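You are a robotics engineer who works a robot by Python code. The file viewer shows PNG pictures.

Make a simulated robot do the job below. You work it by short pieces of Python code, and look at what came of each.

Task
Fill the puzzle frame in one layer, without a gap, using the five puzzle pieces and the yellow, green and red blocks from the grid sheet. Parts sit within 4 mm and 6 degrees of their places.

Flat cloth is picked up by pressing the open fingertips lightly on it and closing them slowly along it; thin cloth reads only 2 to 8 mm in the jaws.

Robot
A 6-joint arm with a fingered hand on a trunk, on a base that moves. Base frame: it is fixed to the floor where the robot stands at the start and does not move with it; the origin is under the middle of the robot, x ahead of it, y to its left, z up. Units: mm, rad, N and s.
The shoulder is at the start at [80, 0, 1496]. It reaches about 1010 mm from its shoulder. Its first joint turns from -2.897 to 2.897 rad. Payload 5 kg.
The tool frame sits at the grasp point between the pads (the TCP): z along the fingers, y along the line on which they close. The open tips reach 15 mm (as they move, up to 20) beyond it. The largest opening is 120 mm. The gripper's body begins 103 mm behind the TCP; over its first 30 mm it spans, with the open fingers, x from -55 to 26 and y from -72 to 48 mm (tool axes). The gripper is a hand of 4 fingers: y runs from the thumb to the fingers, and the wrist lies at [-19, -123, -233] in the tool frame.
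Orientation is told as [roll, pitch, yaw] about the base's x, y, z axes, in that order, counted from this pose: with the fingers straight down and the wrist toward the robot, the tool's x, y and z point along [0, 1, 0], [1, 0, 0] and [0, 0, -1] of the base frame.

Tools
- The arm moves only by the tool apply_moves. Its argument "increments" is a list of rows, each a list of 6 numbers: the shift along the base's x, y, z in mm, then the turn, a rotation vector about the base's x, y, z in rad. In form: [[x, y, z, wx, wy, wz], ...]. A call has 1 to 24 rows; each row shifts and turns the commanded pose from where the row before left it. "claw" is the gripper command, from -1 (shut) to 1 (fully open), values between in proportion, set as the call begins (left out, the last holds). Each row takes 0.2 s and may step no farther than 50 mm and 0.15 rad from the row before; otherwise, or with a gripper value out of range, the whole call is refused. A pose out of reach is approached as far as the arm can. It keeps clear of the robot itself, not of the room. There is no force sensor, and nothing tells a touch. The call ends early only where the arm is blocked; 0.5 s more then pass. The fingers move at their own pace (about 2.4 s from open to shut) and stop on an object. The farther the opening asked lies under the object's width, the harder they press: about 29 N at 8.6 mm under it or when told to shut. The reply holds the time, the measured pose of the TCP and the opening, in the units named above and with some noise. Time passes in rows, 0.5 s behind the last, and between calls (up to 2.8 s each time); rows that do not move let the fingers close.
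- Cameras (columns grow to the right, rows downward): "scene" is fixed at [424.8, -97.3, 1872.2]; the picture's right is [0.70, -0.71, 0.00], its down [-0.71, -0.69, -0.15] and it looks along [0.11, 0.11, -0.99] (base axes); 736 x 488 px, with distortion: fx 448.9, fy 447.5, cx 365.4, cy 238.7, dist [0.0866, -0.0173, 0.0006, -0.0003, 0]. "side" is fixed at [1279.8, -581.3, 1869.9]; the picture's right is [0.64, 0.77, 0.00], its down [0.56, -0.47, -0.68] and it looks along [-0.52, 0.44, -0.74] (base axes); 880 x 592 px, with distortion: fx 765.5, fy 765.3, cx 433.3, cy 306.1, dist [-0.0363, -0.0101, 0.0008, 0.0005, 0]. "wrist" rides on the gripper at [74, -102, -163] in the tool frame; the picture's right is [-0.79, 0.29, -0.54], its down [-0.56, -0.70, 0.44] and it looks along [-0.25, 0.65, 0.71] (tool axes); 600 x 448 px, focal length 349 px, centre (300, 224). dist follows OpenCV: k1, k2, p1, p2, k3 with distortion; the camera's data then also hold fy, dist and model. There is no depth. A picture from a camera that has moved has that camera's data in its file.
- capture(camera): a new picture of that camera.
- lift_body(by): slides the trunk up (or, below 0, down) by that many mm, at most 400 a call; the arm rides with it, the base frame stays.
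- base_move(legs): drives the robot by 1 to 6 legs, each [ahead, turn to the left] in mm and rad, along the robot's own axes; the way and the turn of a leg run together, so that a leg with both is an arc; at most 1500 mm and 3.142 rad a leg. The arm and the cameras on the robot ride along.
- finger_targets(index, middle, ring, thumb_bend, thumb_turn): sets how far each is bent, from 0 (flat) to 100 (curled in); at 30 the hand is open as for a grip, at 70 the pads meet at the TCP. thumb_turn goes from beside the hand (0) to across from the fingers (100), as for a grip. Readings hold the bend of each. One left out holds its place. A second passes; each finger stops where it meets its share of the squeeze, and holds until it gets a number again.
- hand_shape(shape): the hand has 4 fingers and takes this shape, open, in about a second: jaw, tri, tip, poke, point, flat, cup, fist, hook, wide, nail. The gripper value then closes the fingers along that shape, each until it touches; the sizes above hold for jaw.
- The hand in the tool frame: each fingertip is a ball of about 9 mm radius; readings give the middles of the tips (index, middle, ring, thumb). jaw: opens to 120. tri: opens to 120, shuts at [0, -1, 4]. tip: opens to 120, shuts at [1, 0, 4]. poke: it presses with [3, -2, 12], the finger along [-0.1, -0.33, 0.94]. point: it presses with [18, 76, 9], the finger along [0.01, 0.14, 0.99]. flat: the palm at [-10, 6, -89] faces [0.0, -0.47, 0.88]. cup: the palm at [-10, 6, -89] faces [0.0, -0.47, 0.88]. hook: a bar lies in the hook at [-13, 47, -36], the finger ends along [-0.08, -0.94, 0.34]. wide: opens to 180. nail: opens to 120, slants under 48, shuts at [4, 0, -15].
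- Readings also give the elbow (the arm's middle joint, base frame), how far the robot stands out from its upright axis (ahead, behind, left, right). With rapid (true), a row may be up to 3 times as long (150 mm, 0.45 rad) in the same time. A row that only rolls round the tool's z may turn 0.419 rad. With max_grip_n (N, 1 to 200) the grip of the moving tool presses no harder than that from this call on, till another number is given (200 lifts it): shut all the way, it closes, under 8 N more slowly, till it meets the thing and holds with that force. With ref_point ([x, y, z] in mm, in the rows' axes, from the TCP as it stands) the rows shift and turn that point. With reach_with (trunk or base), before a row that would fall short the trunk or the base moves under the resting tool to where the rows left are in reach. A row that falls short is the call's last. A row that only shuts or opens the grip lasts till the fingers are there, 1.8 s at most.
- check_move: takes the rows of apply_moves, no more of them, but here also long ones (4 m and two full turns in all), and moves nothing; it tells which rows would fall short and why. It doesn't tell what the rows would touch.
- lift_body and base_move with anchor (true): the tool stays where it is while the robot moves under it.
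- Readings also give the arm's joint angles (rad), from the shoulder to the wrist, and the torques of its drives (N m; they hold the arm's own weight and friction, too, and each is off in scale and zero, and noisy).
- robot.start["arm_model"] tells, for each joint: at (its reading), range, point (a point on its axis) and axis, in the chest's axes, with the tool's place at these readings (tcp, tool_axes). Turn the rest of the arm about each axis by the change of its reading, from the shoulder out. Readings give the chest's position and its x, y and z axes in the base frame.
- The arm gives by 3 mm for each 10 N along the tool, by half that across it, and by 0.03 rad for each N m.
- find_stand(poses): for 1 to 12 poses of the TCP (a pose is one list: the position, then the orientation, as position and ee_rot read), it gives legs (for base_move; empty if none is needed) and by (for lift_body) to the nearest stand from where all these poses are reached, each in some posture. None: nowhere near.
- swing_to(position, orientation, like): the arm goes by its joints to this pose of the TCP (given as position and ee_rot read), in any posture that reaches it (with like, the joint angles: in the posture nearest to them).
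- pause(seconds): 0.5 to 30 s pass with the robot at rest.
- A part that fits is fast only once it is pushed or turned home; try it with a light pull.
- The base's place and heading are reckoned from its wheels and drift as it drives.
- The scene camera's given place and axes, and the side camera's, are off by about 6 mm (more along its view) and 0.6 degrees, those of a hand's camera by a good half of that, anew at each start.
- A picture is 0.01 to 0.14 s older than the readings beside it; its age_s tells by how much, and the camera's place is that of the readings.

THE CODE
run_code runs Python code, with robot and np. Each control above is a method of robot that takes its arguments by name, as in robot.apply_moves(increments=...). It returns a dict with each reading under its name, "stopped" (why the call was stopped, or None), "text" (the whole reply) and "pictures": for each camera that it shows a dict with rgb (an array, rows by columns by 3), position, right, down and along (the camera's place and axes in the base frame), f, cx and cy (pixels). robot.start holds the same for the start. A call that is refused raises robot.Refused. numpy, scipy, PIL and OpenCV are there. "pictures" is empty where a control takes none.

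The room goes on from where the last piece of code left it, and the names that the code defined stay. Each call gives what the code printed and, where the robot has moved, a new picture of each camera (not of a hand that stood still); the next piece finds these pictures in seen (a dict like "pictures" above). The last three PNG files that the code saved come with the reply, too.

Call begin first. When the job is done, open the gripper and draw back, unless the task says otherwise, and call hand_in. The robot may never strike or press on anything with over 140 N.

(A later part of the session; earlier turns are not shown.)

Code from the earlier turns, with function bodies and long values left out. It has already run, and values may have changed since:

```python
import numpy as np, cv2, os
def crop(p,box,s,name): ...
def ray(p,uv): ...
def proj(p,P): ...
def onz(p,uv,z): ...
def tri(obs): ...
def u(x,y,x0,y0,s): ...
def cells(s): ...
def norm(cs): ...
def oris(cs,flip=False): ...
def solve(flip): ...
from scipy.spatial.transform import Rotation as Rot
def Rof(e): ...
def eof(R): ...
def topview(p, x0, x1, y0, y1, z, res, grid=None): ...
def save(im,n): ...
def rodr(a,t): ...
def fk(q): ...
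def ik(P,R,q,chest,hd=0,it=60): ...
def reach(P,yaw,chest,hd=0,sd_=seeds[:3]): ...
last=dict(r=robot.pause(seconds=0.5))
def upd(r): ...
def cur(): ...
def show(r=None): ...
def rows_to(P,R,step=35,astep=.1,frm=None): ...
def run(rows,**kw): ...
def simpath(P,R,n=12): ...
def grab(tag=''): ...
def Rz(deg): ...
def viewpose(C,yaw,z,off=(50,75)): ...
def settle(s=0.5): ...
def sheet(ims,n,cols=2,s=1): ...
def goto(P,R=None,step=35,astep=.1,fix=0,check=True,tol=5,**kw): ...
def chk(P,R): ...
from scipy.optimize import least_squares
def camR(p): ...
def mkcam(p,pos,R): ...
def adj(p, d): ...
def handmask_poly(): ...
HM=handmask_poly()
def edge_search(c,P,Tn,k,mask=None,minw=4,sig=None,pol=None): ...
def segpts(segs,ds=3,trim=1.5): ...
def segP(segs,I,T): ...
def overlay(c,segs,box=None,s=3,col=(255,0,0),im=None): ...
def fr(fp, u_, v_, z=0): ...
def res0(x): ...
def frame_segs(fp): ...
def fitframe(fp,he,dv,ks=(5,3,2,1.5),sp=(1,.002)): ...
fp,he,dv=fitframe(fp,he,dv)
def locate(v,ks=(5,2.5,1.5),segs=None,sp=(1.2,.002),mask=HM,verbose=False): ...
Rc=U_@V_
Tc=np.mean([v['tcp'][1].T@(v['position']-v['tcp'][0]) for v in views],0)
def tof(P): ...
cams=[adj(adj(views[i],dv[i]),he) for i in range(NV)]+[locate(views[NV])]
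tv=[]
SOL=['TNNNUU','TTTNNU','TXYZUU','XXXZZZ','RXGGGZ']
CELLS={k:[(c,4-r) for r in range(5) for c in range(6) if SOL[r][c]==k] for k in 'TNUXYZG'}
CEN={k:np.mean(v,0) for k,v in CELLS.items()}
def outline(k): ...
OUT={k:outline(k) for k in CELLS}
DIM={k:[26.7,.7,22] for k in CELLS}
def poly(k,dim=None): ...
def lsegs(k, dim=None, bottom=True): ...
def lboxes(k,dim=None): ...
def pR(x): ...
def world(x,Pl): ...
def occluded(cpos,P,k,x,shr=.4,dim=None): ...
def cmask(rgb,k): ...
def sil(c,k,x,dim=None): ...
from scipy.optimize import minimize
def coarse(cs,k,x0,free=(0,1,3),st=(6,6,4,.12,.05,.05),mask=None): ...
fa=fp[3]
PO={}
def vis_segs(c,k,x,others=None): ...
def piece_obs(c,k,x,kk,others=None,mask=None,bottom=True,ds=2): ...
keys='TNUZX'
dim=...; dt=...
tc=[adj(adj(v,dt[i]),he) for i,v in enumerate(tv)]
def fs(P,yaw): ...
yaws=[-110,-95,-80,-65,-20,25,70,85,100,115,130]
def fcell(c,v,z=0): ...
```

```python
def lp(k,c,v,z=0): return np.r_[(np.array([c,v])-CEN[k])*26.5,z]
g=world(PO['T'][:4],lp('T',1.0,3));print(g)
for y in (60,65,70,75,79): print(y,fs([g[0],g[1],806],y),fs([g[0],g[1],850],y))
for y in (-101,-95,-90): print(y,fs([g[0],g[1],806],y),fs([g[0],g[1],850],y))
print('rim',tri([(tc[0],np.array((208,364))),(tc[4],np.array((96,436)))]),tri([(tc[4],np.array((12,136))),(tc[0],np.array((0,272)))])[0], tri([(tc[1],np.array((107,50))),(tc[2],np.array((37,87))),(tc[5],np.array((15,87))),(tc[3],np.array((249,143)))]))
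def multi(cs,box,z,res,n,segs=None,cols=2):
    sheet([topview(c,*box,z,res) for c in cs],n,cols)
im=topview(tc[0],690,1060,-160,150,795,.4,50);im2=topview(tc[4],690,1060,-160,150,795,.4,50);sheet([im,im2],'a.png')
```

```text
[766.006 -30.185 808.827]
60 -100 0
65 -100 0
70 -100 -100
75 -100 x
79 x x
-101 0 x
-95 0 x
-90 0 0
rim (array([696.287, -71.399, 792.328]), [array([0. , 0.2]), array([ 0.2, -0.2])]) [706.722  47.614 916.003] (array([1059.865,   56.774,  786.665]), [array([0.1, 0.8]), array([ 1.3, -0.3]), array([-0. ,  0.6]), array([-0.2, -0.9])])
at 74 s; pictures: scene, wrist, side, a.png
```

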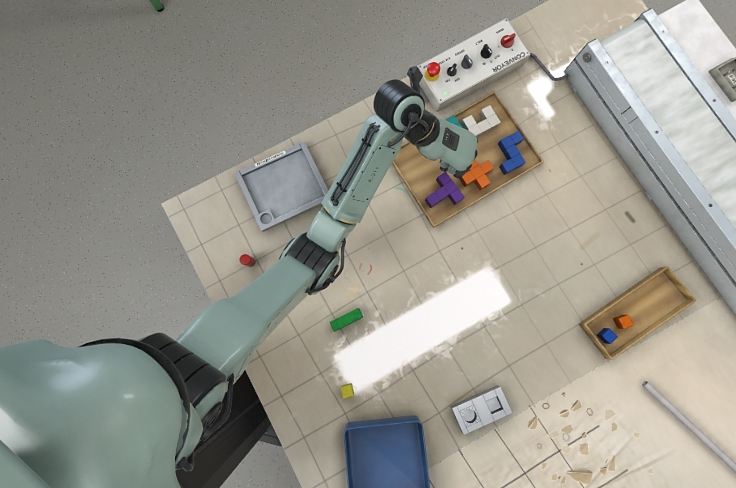

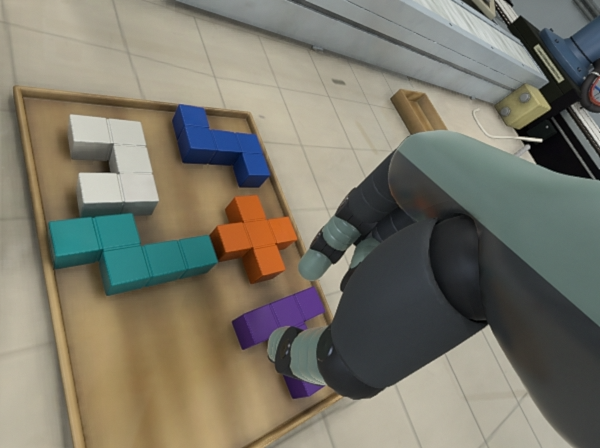

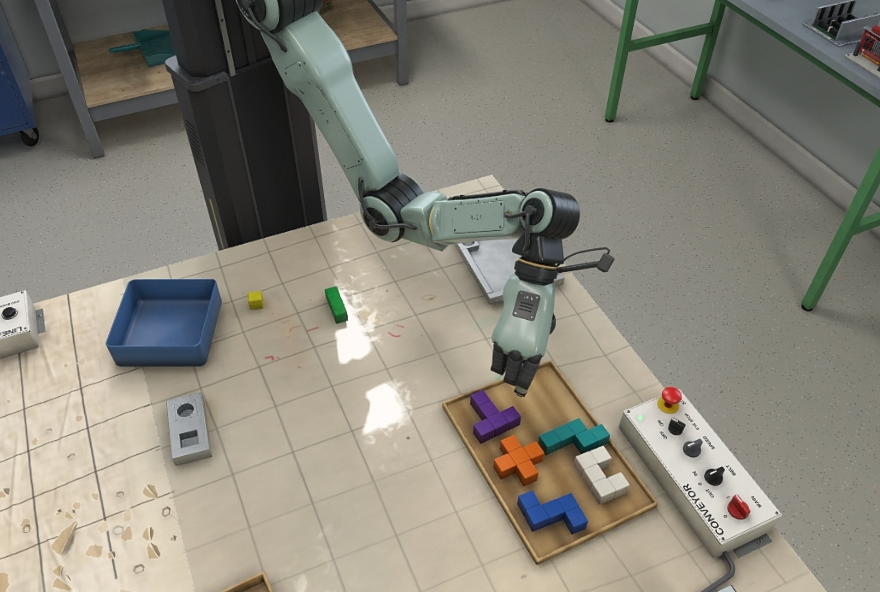

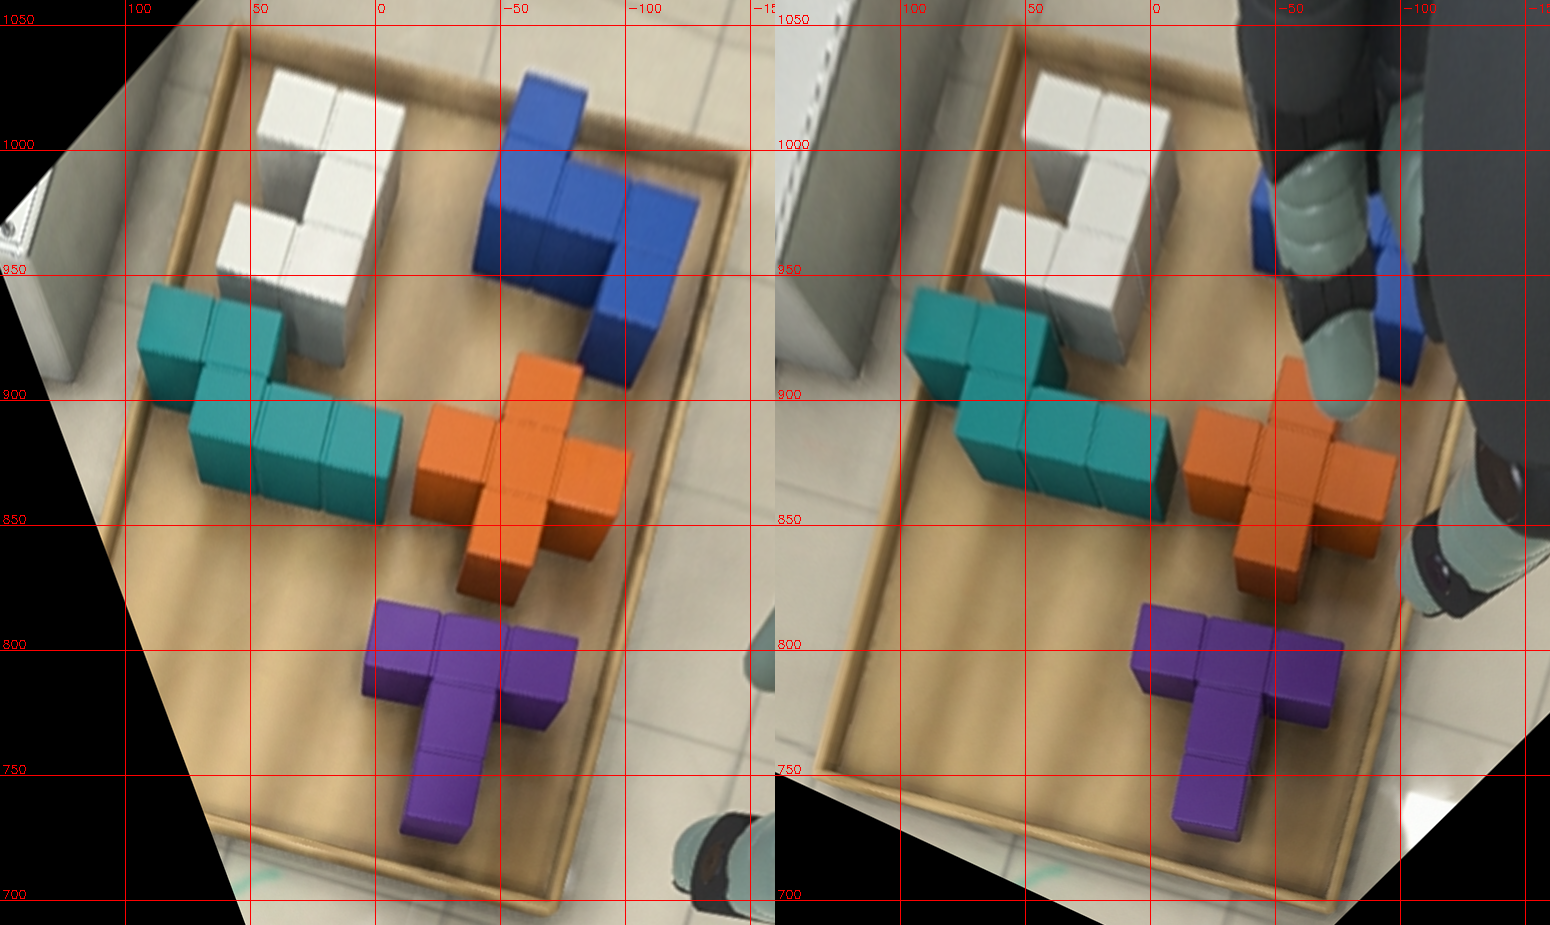

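```python
for cz in (1226,1276,1326,1376,1426):
    out=[]
    for yaw in (-101,79):
        for z in (806,835):
            o=reach([766,-30,z],yaw,[117.5,0,cz]);out.append(None if o is None else (o[1][[1,3,5,6]].round(2).tolist(),int(o[3][2,2])))
    print(cz,out)
```

```text
1226 [([0.32, 1.95, -1.67, 0.37], 851), ([0.36, 1.98, -1.75, 0.35], 858), None, None]
1276 [([0.26, 1.87, -1.54, 0.41], 892), ([0.29, 1.92, -1.62, 0.39], 897), None, None]
1326 [([0.21, 1.78, -1.41, 0.45], 936), ([0.24, 1.83, -1.49, 0.43], 939), None, None]
1376 [([0.18, 1.66, -1.27, 0.49], 983), ([0.2, 1.73, -1.35, 0.47], 984), ([1.0, 0.23, -1.83, 2.75], 1196), None]
1426 [([0.17, 1.53, -1.14, 0.54], 1031), ([0.18, 1.61, -1.22, 0.51], 1032), None, None]
at 74 s; pictures: none, as the robot has not moved
```

```python
for cz in (1226,1276,1326,1376,1426):
    out=[]
    for yaw in (-101,79):
        for z in (806,835):
            o=reach([766,-30,z],np.radians(yaw),[117.5,0,cz]);out.append(None if o is None else (o[1][[3,4,5,6]].round(2).tolist(),int(o[3][2,2])))
    print(cz,out)
```

```text
1226 [None, None, ([1.44, 0.72, -1.99, -1.32], 915), None]
1276 [None, None, ([1.36, 0.69, -1.9, -1.4], 955), ([1.41, 0.7, -1.96, -1.36], 960)]
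1326 [([1.27, -0.66, -1.97, 1.71], 996), None, ([1.25, 0.66, -1.8, -1.49], 998), ([1.32, 0.68, -1.86, -1.44], 1002)]
1376 [([1.14, -0.63, -1.86, 1.8], 1044), ([1.22, -0.65, -1.93, 1.75], 1044), ([1.12, 0.65, -1.69, -1.58], 1047), ([1.2, 0.66, -1.75, -1.53], 1047)]
1426 [([0.97, -0.61, -1.73, 1.89], 1097), ([1.07, -0.62, -1.81, 1.84], 1094), ([0.94, 0.64, -1.56, -1.67], 1101), ([1.05, 0.64, -1.64, -1.62], 1098)]
at 74 s; pictures: none, as the robot has not moved
```

```python
r=upd(robot.lift_body(by=65,anchor=True))
def claw(w): return float(np.clip(w/60-1,-1,1))
def grip_w(w,n=None):
    kw={} if n is None else dict(max_grip_n=n)
    r=run([[0.]*6],claw=claw(w),**kw);r=settle();return r
grip_w(42)
goto([766,-30,870],-80);goto([766,-30,845],-101);settle();show();print(last['r']['fingertips'])
# calibrated mount in the tool frame
Rm=Rc@Rot.from_rotvec(he[3:]).as_matrix();Tm=Tc+Rc@he[:3];print(Tm)
def tooltips(v,im,box,s):
    c=mkcam(v,Tm,Rm)
    for t in np.array(v['r']['fingertips'])[[0,3]]:
        uv=(proj(c,t)[0]-box[:2]+.5)*s-.5;rad=9*349.4/((t-Tm)@Rm[:,2])*s
        cv2.circle(im,(int(uv[0]),int(uv[1])),int(rad),(255,0,0),1,cv2.LINE_AA)
    return im
def vcam(v):  # calibrated camera, averaging both position readings
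    P,R=v['tcp'];c=adj(v,he);return mkcam(v,.5*(c['position']+P+R@Tm),R@Rm)
v=grab('T');c=vcam(v);box=(170,180,420,448)
save(tooltips(v,overlay(c,vis_segs(c,'T',PO['T']),box,4,(255,255,0)),box,4),'a.png')
```

```text
t 80.0 P [764.6, -30.7, 844.6] rot [  -0.06   -0.17 -100.73] w 41.5 q [-0.166, 0.527, 0.0, 1.211, -0.648, -1.915, 1.752] elb [434.5, 37.9, 1057.4] chest [117.9, -1.3, 1390.3]
[[0.1, 30.6, 4.9], [-10.8, -4.2, -55.0], [-33.3, -7.9, -65.1], [0.6, -31.1, 3.0]]
[  77.862 -100.926 -162.235]
at 80 s; pictures: scene, wrist, side, a.png
```

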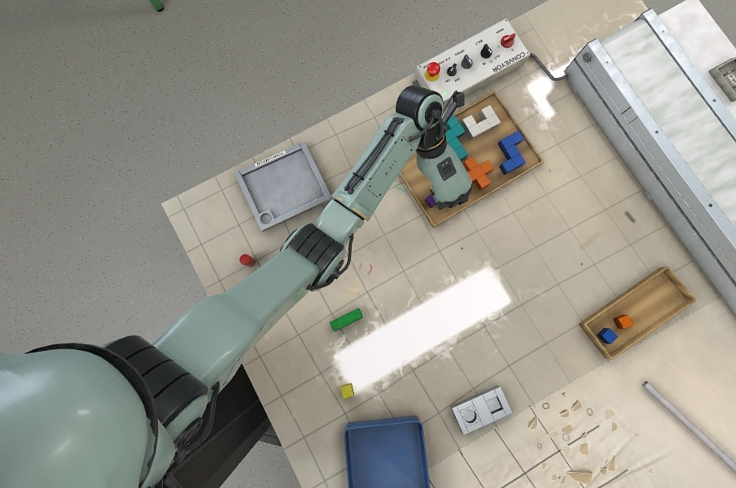

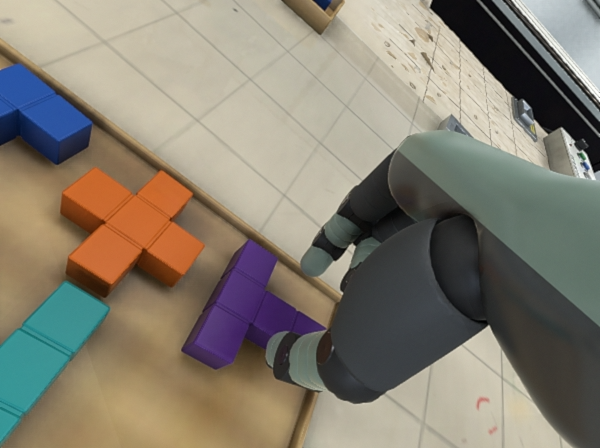

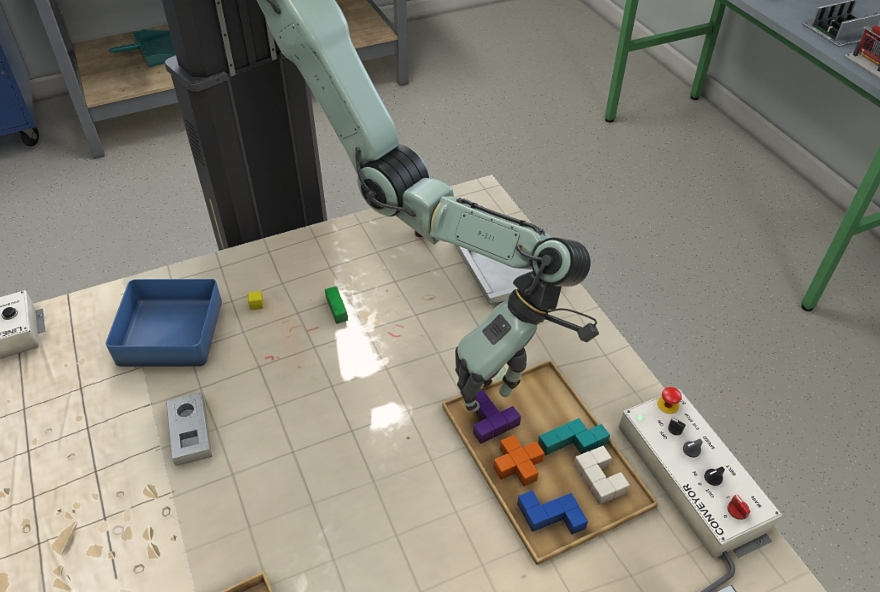

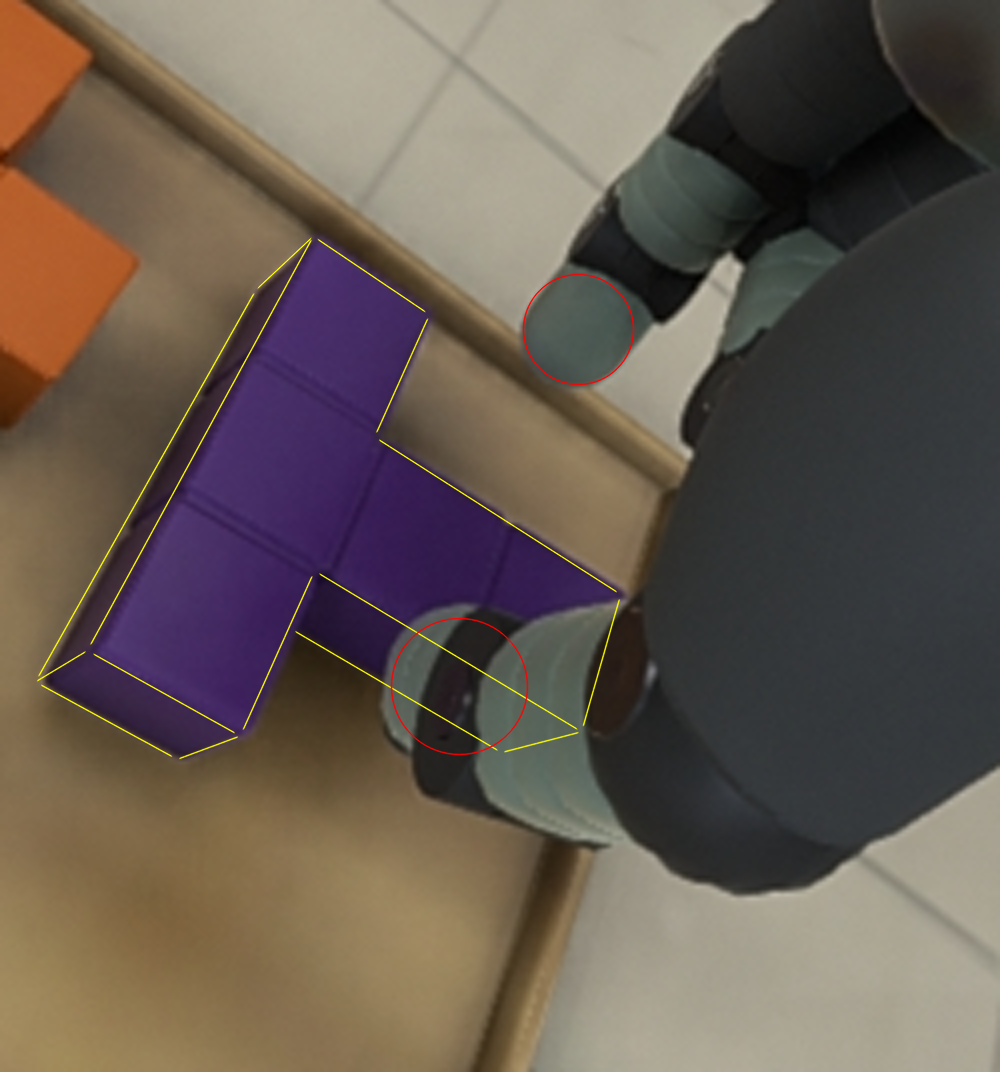

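```python
def hmask(v,grow=0):
    m=np.zeros((448,600),np.uint8);c=mkcam(v,Tm,Rm);ft=np.array(v['r']['fingertips'])
    cv2.fillPoly(m,[np.array([(600,172),(520,160),(450,126),(410,126),(380,160),(345,200),(345,262),(335,300),(322,325),(322,370),(350,406),(385,400),(485,332),(510,390),(555,448),(600,448)])],1)
    def circ(P,r):
        uv=proj(c,P)[0];rr=(r+grow)*349.4/((P-Tm)@Rm[:,2]);a=np.linspace(0,6.28,20);return uv+rr*np.stack([np.cos(a),np.sin(a)],1)
    def c2(uv,rr): a=np.linspace(0,6.28,20);return np.array(uv)+rr*np.stack([np.cos(a),np.sin(a)],1)
    it,th=ft[0],ft[3]
    for pts_ in (np.vstack([circ(it,10),circ(it+[3,8,-22],11),c2((375,198),28)]),np.vstack([circ(th,11),circ(th+[0,-9,-20],13),c2((352,362),42)])):
        cv2.fillConvexPoly(m,cv2.convexHull(pts_.astype(np.int32)),1)
    return m>0
def fitpiece(c,k,x0,ks=(6,3,2,1.5),sig=(5,5,1.5,.1,.01,.01),others=None,mask=None,bottom=True,occ=None):
    mask=hmask(c) if mask is None else mask
    x0=np.r_[x0,np.zeros(6-len(x0))];x=x0.copy();ls=lsegs(k,bottom=bottom);sig=np.array(sig,float)
    cm=cv2.dilate(cmask(c['rgb'],k).astype(np.uint8),np.ones((5,5)))>0
    for kk in ks:
        I,T,uv,n,w=piece_obs(c,k,x,kk,others,mask,bottom,ds=1.2);ii=np.round(uv).astype(int)
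        if k!='U': w=w*cm[ii[:,1],ii[:,0]]
        if occ is not None: w=w*~occ(c,segP(world(x,ls),I,T)[0])
        f=lambda y:np.r_[((proj(c,segP(world(y,ls),I,T)[0])-uv)*n).sum(1)*w,1.*(y-x0)/sig]
        o=least_squares(f,x,loss='soft_l1',f_scale=.3,x_scale=[1,1,1,.02,.02,.02]);x=o.x
    r=o.fun[:-6][w>0];fitpiece.info=(len(r),round(float(np.median(np.abs(r))),2),round(float((np.abs(r)<.6).mean()),2))
    return x
def ps(x): return '(%.2f %.2f %.2f | %.2f | tilt %.2f %.2f)'%(*x[:3],*np.degrees(np.r_[x,0,0][3:6]))
def tcp_of(c): R=camR(c)@Rm.T;return c['position']-R@Tm,R
def rel(d,w=(0,0,0),step=35,astep=.1,**kw):
    d=np.array(d,float);w=np.array(w,float);n=max(1,int(np.ceil(max(np.linalg.norm(d)/step,np.linalg.norm(w)/astep))))
    return run([list(map(float,np.r_[d,w]/n))]*n,**kw)
def yawR(y): return Rof([0,0,np.radians(y)])
def align_over(k,cv,dyaw,hover,others=None,x0=None,sig=(5,5,1,.1,.005,.005)):
    v=grab(k);c=vcam(v);x=fitpiece(c,k,PO[k] if x0 is None else x0,others=others,sig=sig);P,R=tcp_of(c)
    ft=np.array(v['r']['fingertips']);mid=.5*(ft[0]+ft[3])
    Rt=yawR(np.degrees(x[3])+dyaw);G=world(x[:4],lp(k,*cv))+[0,0,hover]-Rt@mid
    d=G-P;w=Rot.from_matrix(Rt@R.T).as_rotvec();print('fit',ps(x),fitpiece.info,'move',d,np.degrees(w))
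    rel(d,w);settle();PO[k]=x;return x
def look(k=None,x=None,box=(150,160,420,448),s=4,n='a.png',c=None,others=None,tips=True):
    if c is None: c=vcam(grab())
    sg=vis_segs(c,k,x,others) if k else []
    im=overlay(c,sg,box,s,(255,255,0))
    if tips: im=tooltips(c,im,box,s)
    save(im,n);return c
align_over('T',(1.0,3),90,16,PO)
align_over('T',(1.0,3),90,-6.5,PO);show()
look('T',PO['T'])
```

```text
fit (775.28 -32.64 808.87 | 169.14 | tilt 0.76 0.90) (244, 0.23, 0.92) move [ -0.675  -0.353 -15.865] [ 0.158 -0.088 -0.137]
fit (775.66 -33.07 807.83 | 169.14 | tilt 0.77 0.97) (240, 0.23, 0.91) move [  0.86   -0.785 -22.211] [ 0.158 -0.088 -0.137]
t 82.3 P [765.6, -31.2, 805.0] rot [   0.06    0.4  -101.13] w 41.5 q [-0.161, 0.525, 0.0, 1.103, -0.618, -1.826, 1.824] elb [432.0, 35.9, 1059.1] chest [117.9, -1.3, 1390.3]
at 82 s; pictures: scene, wrist, side, a.png
```

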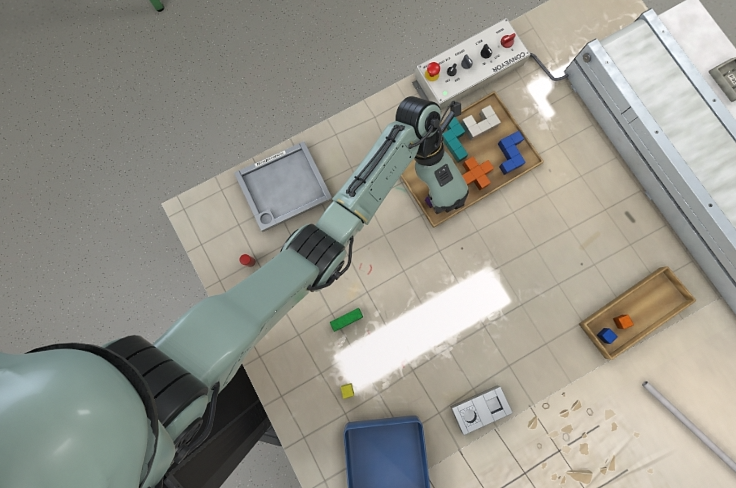

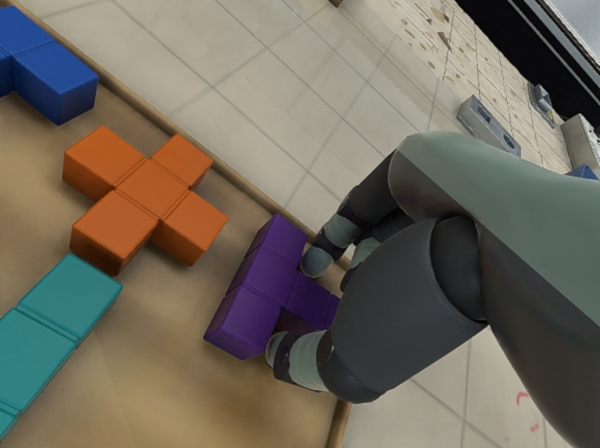

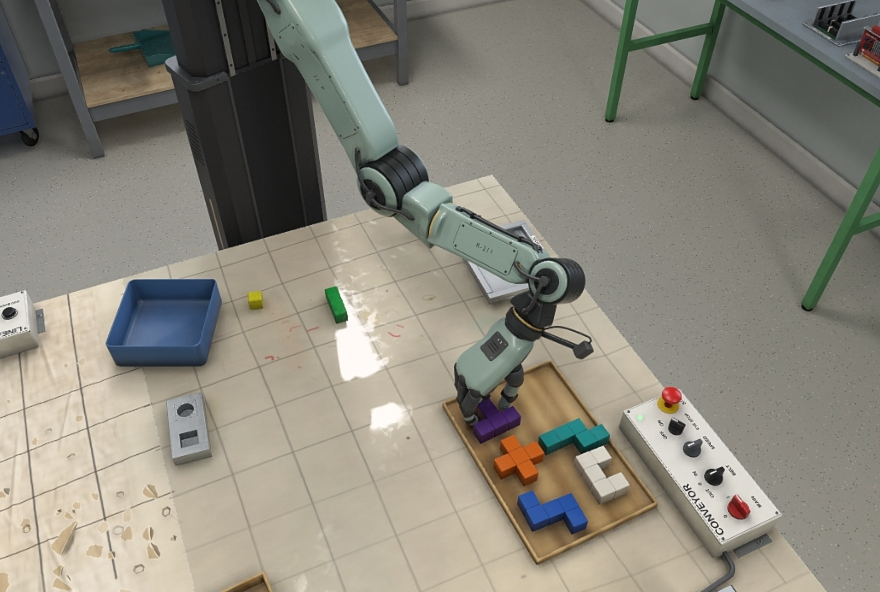

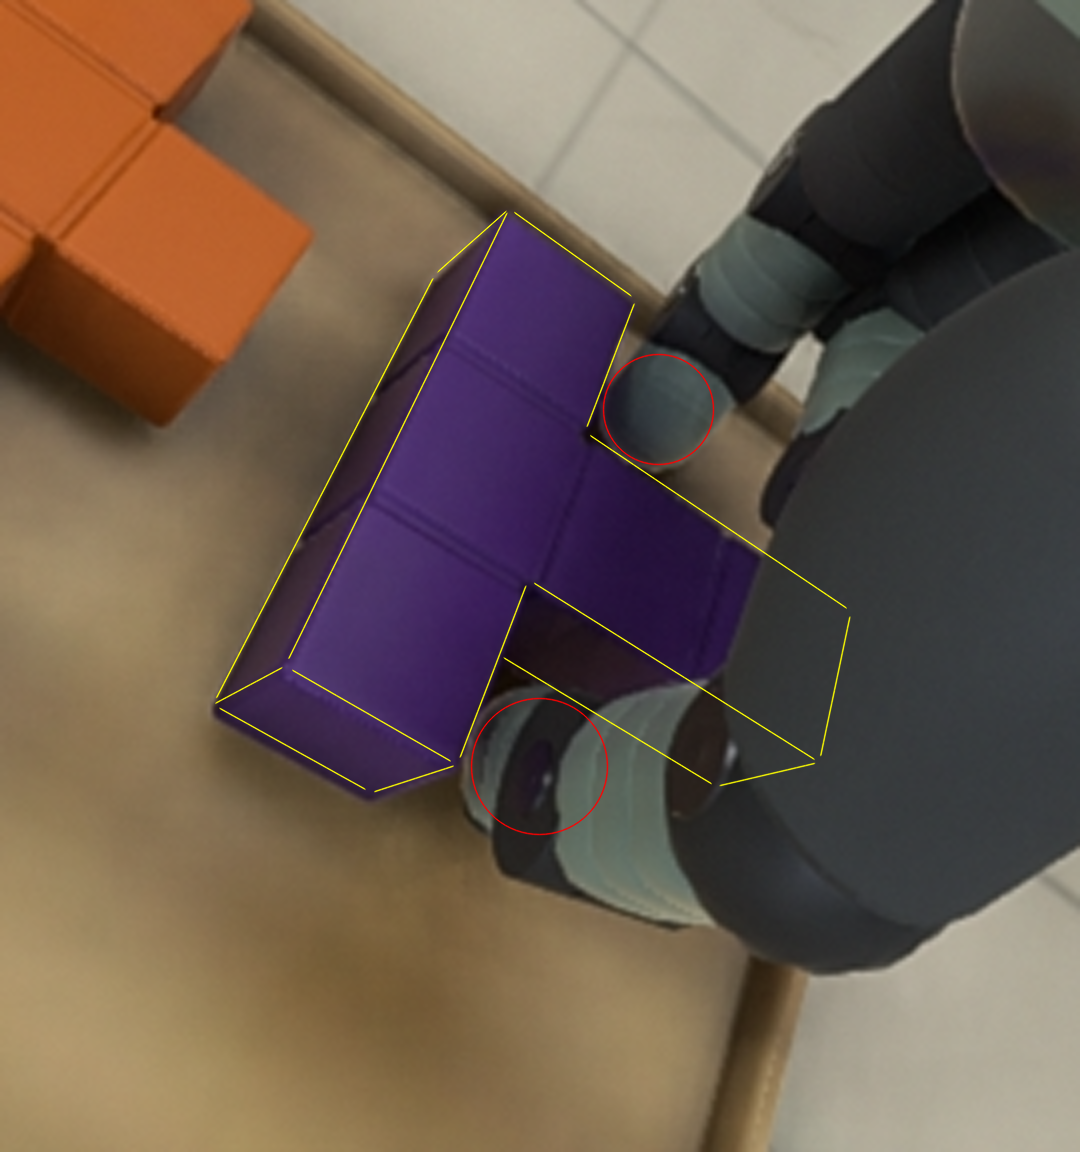

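```python
def intool(c,x):
    P,R=tcp_of(c);return R.T@(x[:3]-P),R.T@pR(x)
def fromtool(c,H):
    P,R=tcp_of(c);M=R@H[1];a=np.arctan2(M[1,0]-M[0,1],M[0,0]+M[1,1]);t=Rot.from_matrix(rodr([0,0,1],-a)@M).as_rotvec()
    return np.r_[P+R@H[0],a,t[:2]]
def close(n=12):
    r=run([[0.]*6],claw=-1,max_grip_n=n);r=settle();print('width',r['width'],'tips',r['fingertips'][0],r['fingertips'][3]);return r
HELD={}
def inhand(k,first=False,sig=(3,3,3,.06,.04,.04),**kw):
    c=vcam(grab(k));x0=PO[k] if first else fromtool(c,HELD[k])
    x=fitpiece(c,k,x0,sig=sig,**kw);HELD[k]=intool(c,x);PO[k]=x
    print('held',ps(x),fitpiece.info,'in tool',HELD[k][0],'w',last['r']['width']);return c,x
close(12)
c,x=inhand('T',True,others=PO)
rel([0,0,10],step=5);rel([0,0,30],step=10);settle()
c,x=inhand('T');look('T',x,c=c);show();print(last['r']['fingertips'])
```

```text
width 22.4 tips [1.3, 17.4, 5.3] [0.1, -21.3, 2.1]
held (776.40 -31.86 808.86 | 170.25 | tilt 0.30 0.88) (192, 0.21, 0.91) in tool [10.876 -0.607 -3.693] w 22.4
held (776.28 -33.19 848.10 | 170.92 | tilt 0.19 -0.39) (197, 0.28, 0.8) in tool [10.757 -0.075 -2.479] w 22.4
t 86.8 P [764.9, -31.9, 846.3] rot [   0.06    0.4  -101.13] w 22.4 q [-0.159, 0.525, 0.0, 1.223, -0.639, -1.922, 1.751] elb [432.0, 35.9, 1059.1] chest [117.9, -1.3, 1390.3]
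[[1.3, 17.4, 5.3], [-11.7, -3.1, -68.7], [-32.7, -6.4, -77.7], [0.1, -21.3, 2.1]]
at 87 s; pictures: scene, wrist, side, a.png
```

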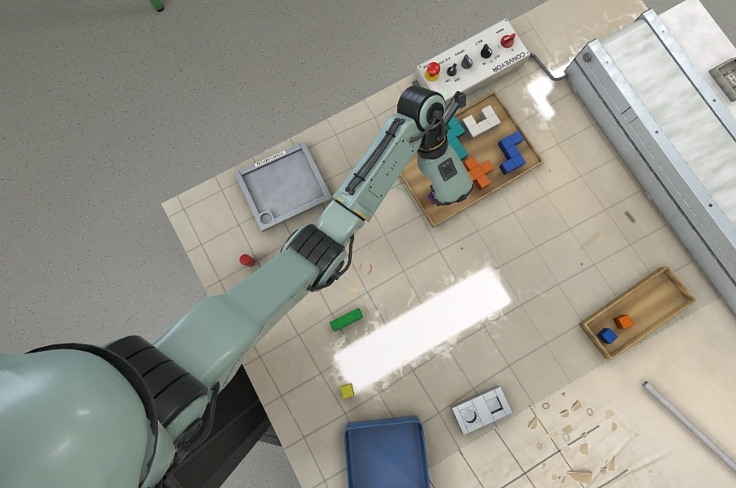

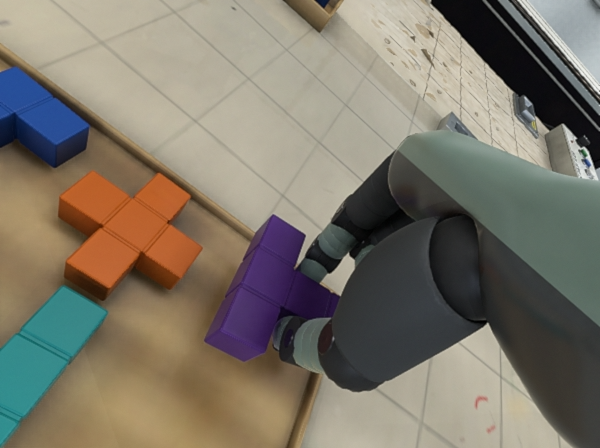

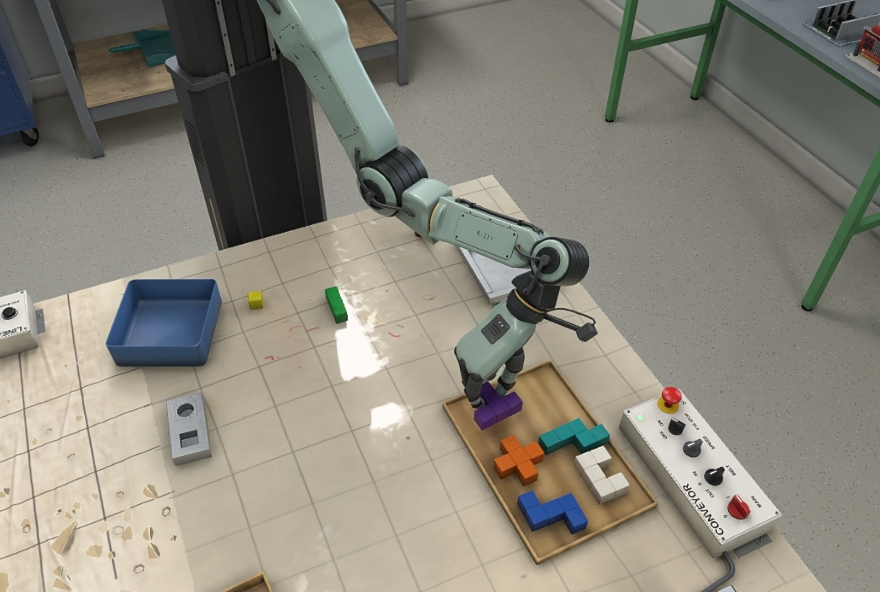

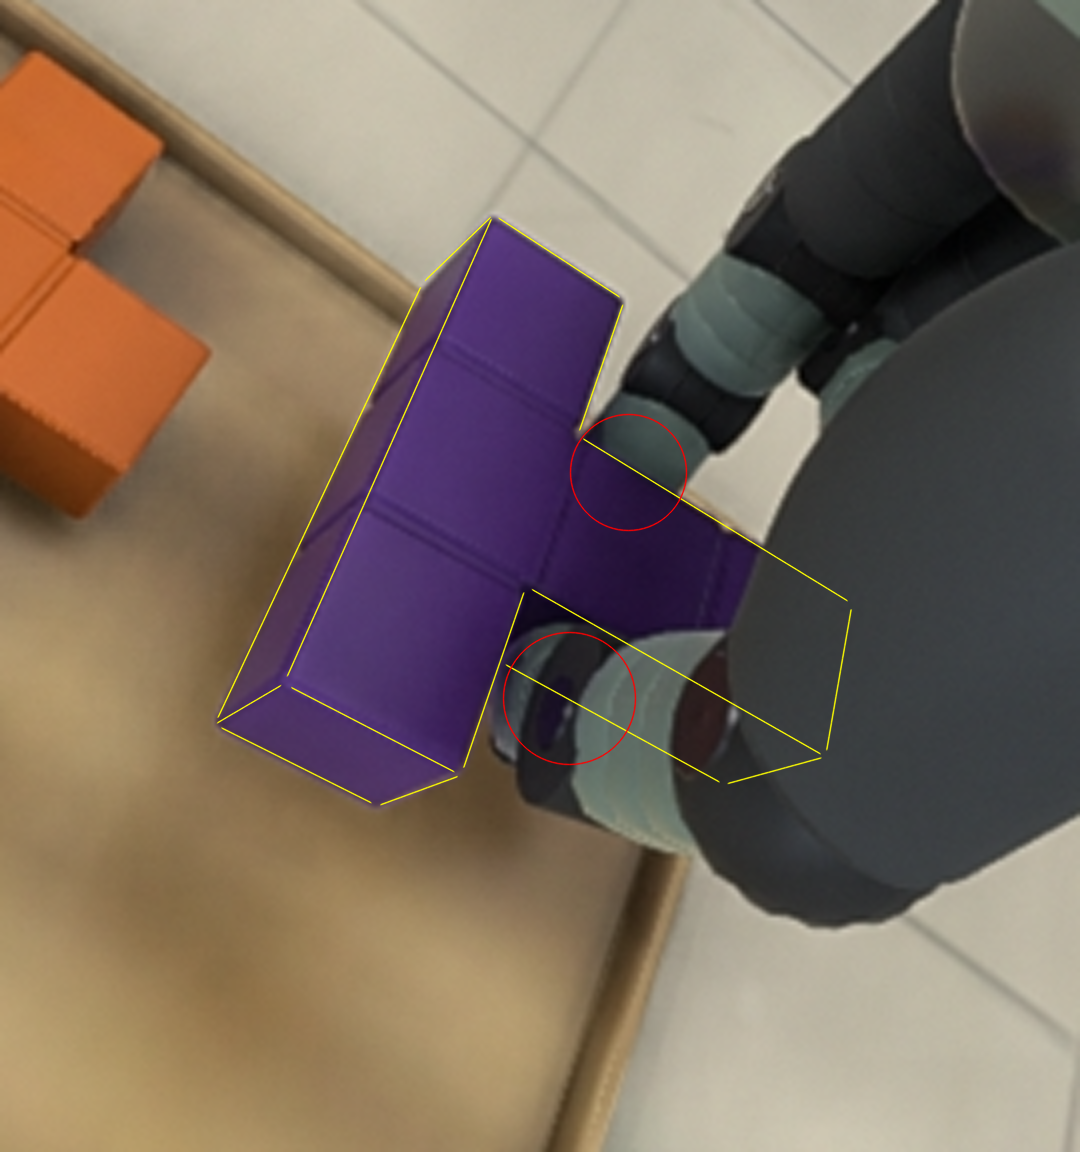

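```python
def hp(im): g=im.astype(np.float32).mean(2);return cv2.GaussianBlur(g,(0,0),1.5)-cv2.GaussianBlur(g,(0,0),6)
def sweep(c1,c2,box,zs):
    out=[]
    for z in zs:
        ms=[];ims=[]
        for c in (c1,c2):
            im=topview(c,*box,z,.5);m=topview(dict(c,rgb=np.dstack([~hmask(c)*np.uint8(255)]*3)),*box,z,.5)[...,0]>250
            m&=im.min(2)<235;ms.append(m);ims.append(hp(im))
        m=cv2.erode((ms[0]&ms[1]).astype(np.uint8),np.ones((25,25)))>0
        out.append(np.corrcoef(ims[0][m],ims[1][m])[0,1] if m.sum()>500 else -1)
    return zs[int(np.argmax(out))],round(max(out),2)
zs=np.arange(770,790,.5)
print(sweep(tc[0],tc[5],(750,1100,-350,-170),zs),sweep(tc[1],tc[5],(750,1100,-350,-170),zs),sweep(tc[0],tc[4],(620,700,-100,100),zs),sweep(tc[0],tc[2],(850,1100,-350,-170),zs))
print(sweep(cams[2],cams[8],(620,720,130,300),zs),sweep(cams[0],cams[7],(290,385,200,400),zs),sweep(cams[2],cams[6],(290,385,200,400),zs))
goto([700,-30,855],-70);goto([600,-30,850],0);goto([580,-20,830],50);settle()
c,x=inhand('T');look('T',x,c=c);show()
```

```text
(np.float64(778.0), np.float64(0.87)) (np.float64(777.5), np.float64(0.91)) (np.float64(779.5), np.float64(0.84)) (np.float64(778.5), np.float64(0.92))
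(np.float64(780.5), np.float64(0.61)) (np.float64(779.5), np.float64(0.96)) (np.float64(779.5), np.float64(0.98))
held (570.19 -12.39 833.50 | -38.89 | tilt -1.24 -3.43) (201, 0.18, 0.9) in tool [12.038 -0.7   -3.908] w 21.5
t 94.3 P [579.5, -20.0, 829.4] rot [ 0.11  0.29 50.02] w 21.5 q [0.372, -0.068, 0.0, 1.993, 0.604, -1.67, -1.103] elb [205.6, -4.6, 982.4] chest [117.8, -1.4, 1390.3]
at 94 s; pictures: scene, wrist, side, a.png
```

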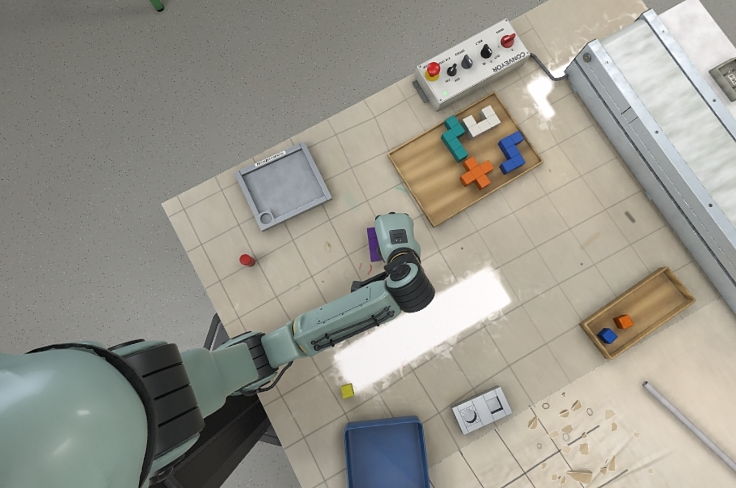

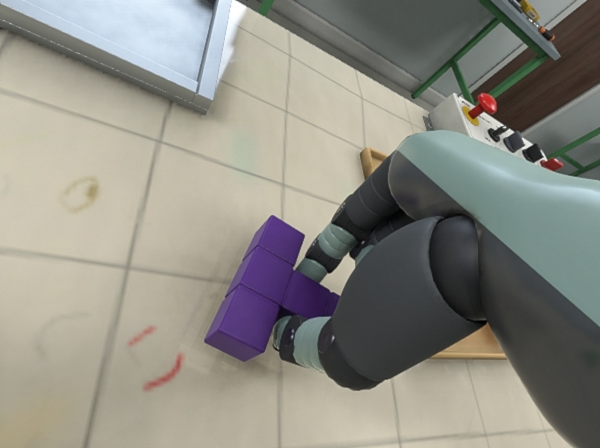

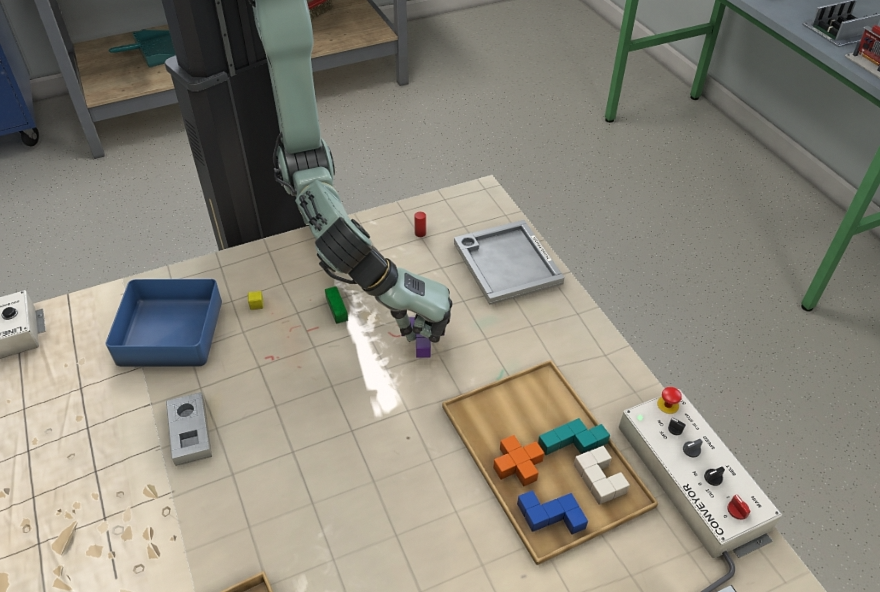

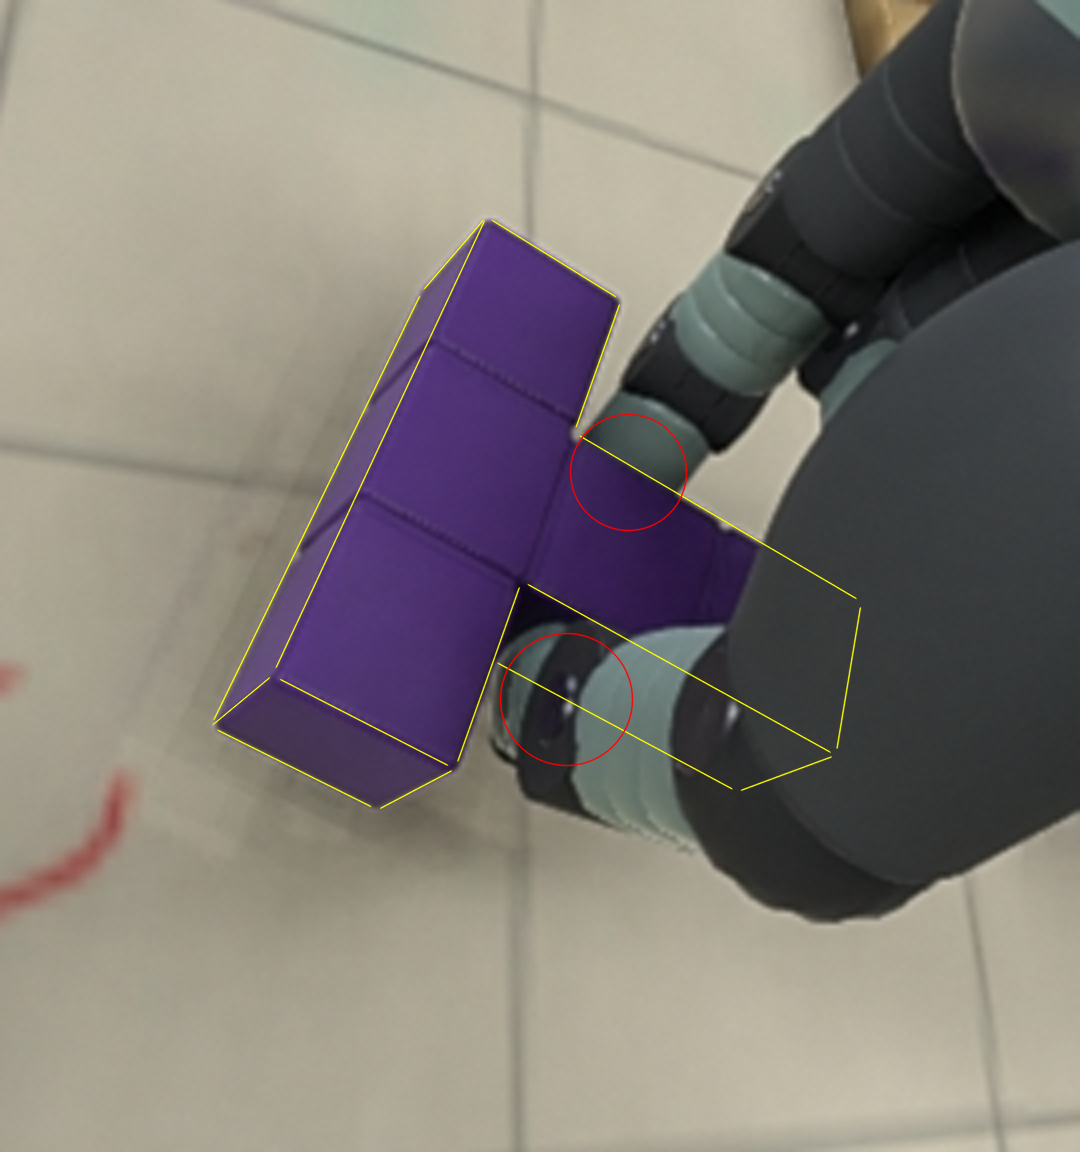

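```python
ZT=779.
rel([0,0,-24],step=12);rel([0,0,-6],step=2);settle()
c,x=inhand('T')
grip_w(36);rel([0,0,35],step=12);settle()
sv=[grab('T')]
for P,y in [([600,-80,840],40),([540,-50,840],-10),([520,0,840],-60)]:
    goto(P,y);settle();sv.append(grab('T'))
x=np.r_[PO['T'][:2],ZT+25,PO['T'][3],0,0]
for v in sv:
    c=vcam(v);print(ps(fitpiece(c,'T',x,sig=(5,5,3,.1,.05,.05))),fitpiece.info)
crop(sv[1],(130,180,330,400),5,'a.png');crop(sv[3],(130,150,330,370),5,'b.png')
```

```text
held (570.96 -12.23 805.34 | -40.74 | tilt -0.98 -0.85) (242, 0.13, 0.92) in tool [12.119 -0.436 -4.672] w 21.9
path check (np.True_, np.float64(0.29), 982, np.float64(0.11), array([ 0.207, -0.369,  0.   ,  2.278,  0.021, -1.264, -0.034])) row 7, 8, 9 (row 7: the arm would meet the robot's body; short by 5.0 mm and 0.07 rad; the last pose is in reach with the trunk moved by -100.0 mm; with reach_with the robot looks for a place from which the rows are in reach)
Traceback (most recent call last):
  File "code35", line 8, in <module>
    goto(P,y);settle();sv.append(grab('T'))
    ~~~~^^^^^
  File "code16", line 13, in goto
    if (c and 'row' in str(c) and 'no row' not in str(c)) or s[2]<870: print('path check',s,c);raise RuntimeError('path')
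                                                                                               ^^^^^^^^^^^^^^^^^^^^^^^^^^
RuntimeError: path
at 101 s; pictures: scene, wrist, side
```

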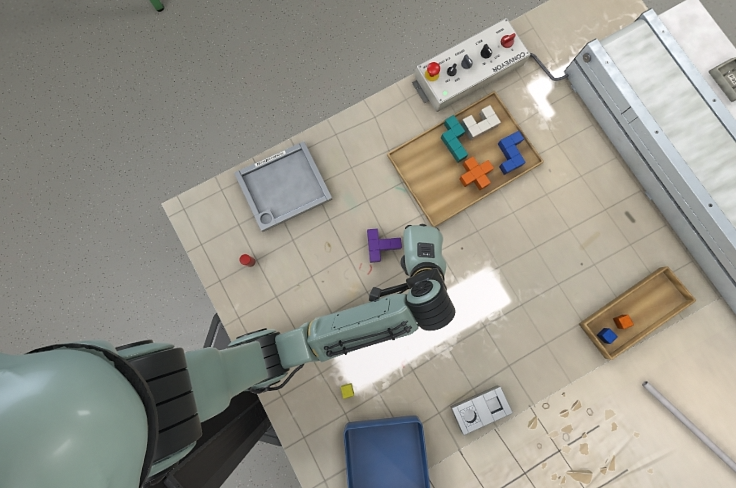

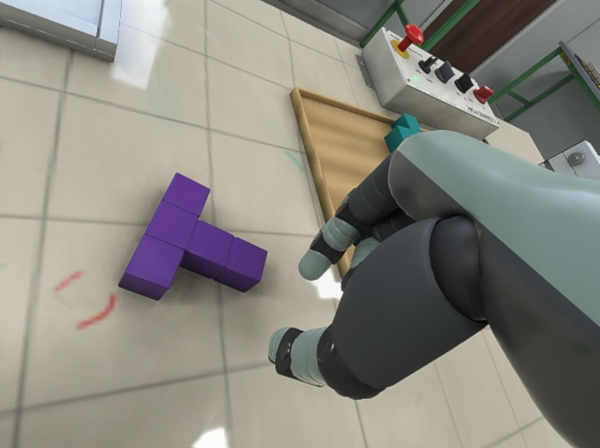

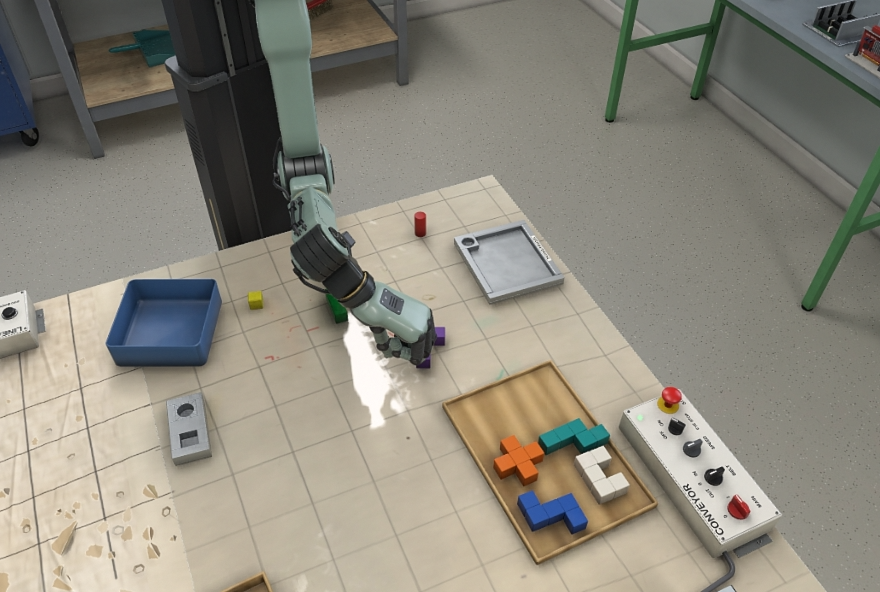

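```python
for P,y in [([600,-70,840],0),([575,-40,835],-40),([545,0,835],-70)]:
    try: goto(P,y);settle();sv.append(grab('T'))
    except RuntimeError: pass
x=np.r_[PO['T'][:2],ZT+25,PO['T'][3],0,0]
for v in sv:
    c=vcam(v);print(ps(fitpiece(c,'T',x,sig=(5,5,3,.1,.05,.05))),fitpiece.info)
crop(sv[1],(100,150,300,330),6,'a.png');crop(sv[-1],(130,170,330,370),5,'b.png')
```

```text
(571.21 -12.21 804.45 | -40.74 | tilt -0.69 -0.48) (240, 0.16, 0.96)
(572.26 -11.60 804.12 | -40.60 | tilt -0.19 -0.75) (252, 0.16, 0.98)
(572.08 -11.86 804.73 | -40.40 | tilt 0.39 0.46) (301, 0.16, 0.96)
(571.93 -11.95 804.92 | -40.57 | tilt -0.73 0.21) (315, 0.11, 0.91)
(571.16 -13.48 804.16 | -40.21 | tilt 0.03 -0.39) (354, 0.17, 0.94)
at 108 s; pictures: scene, wrist, side, a.png, b.png
```

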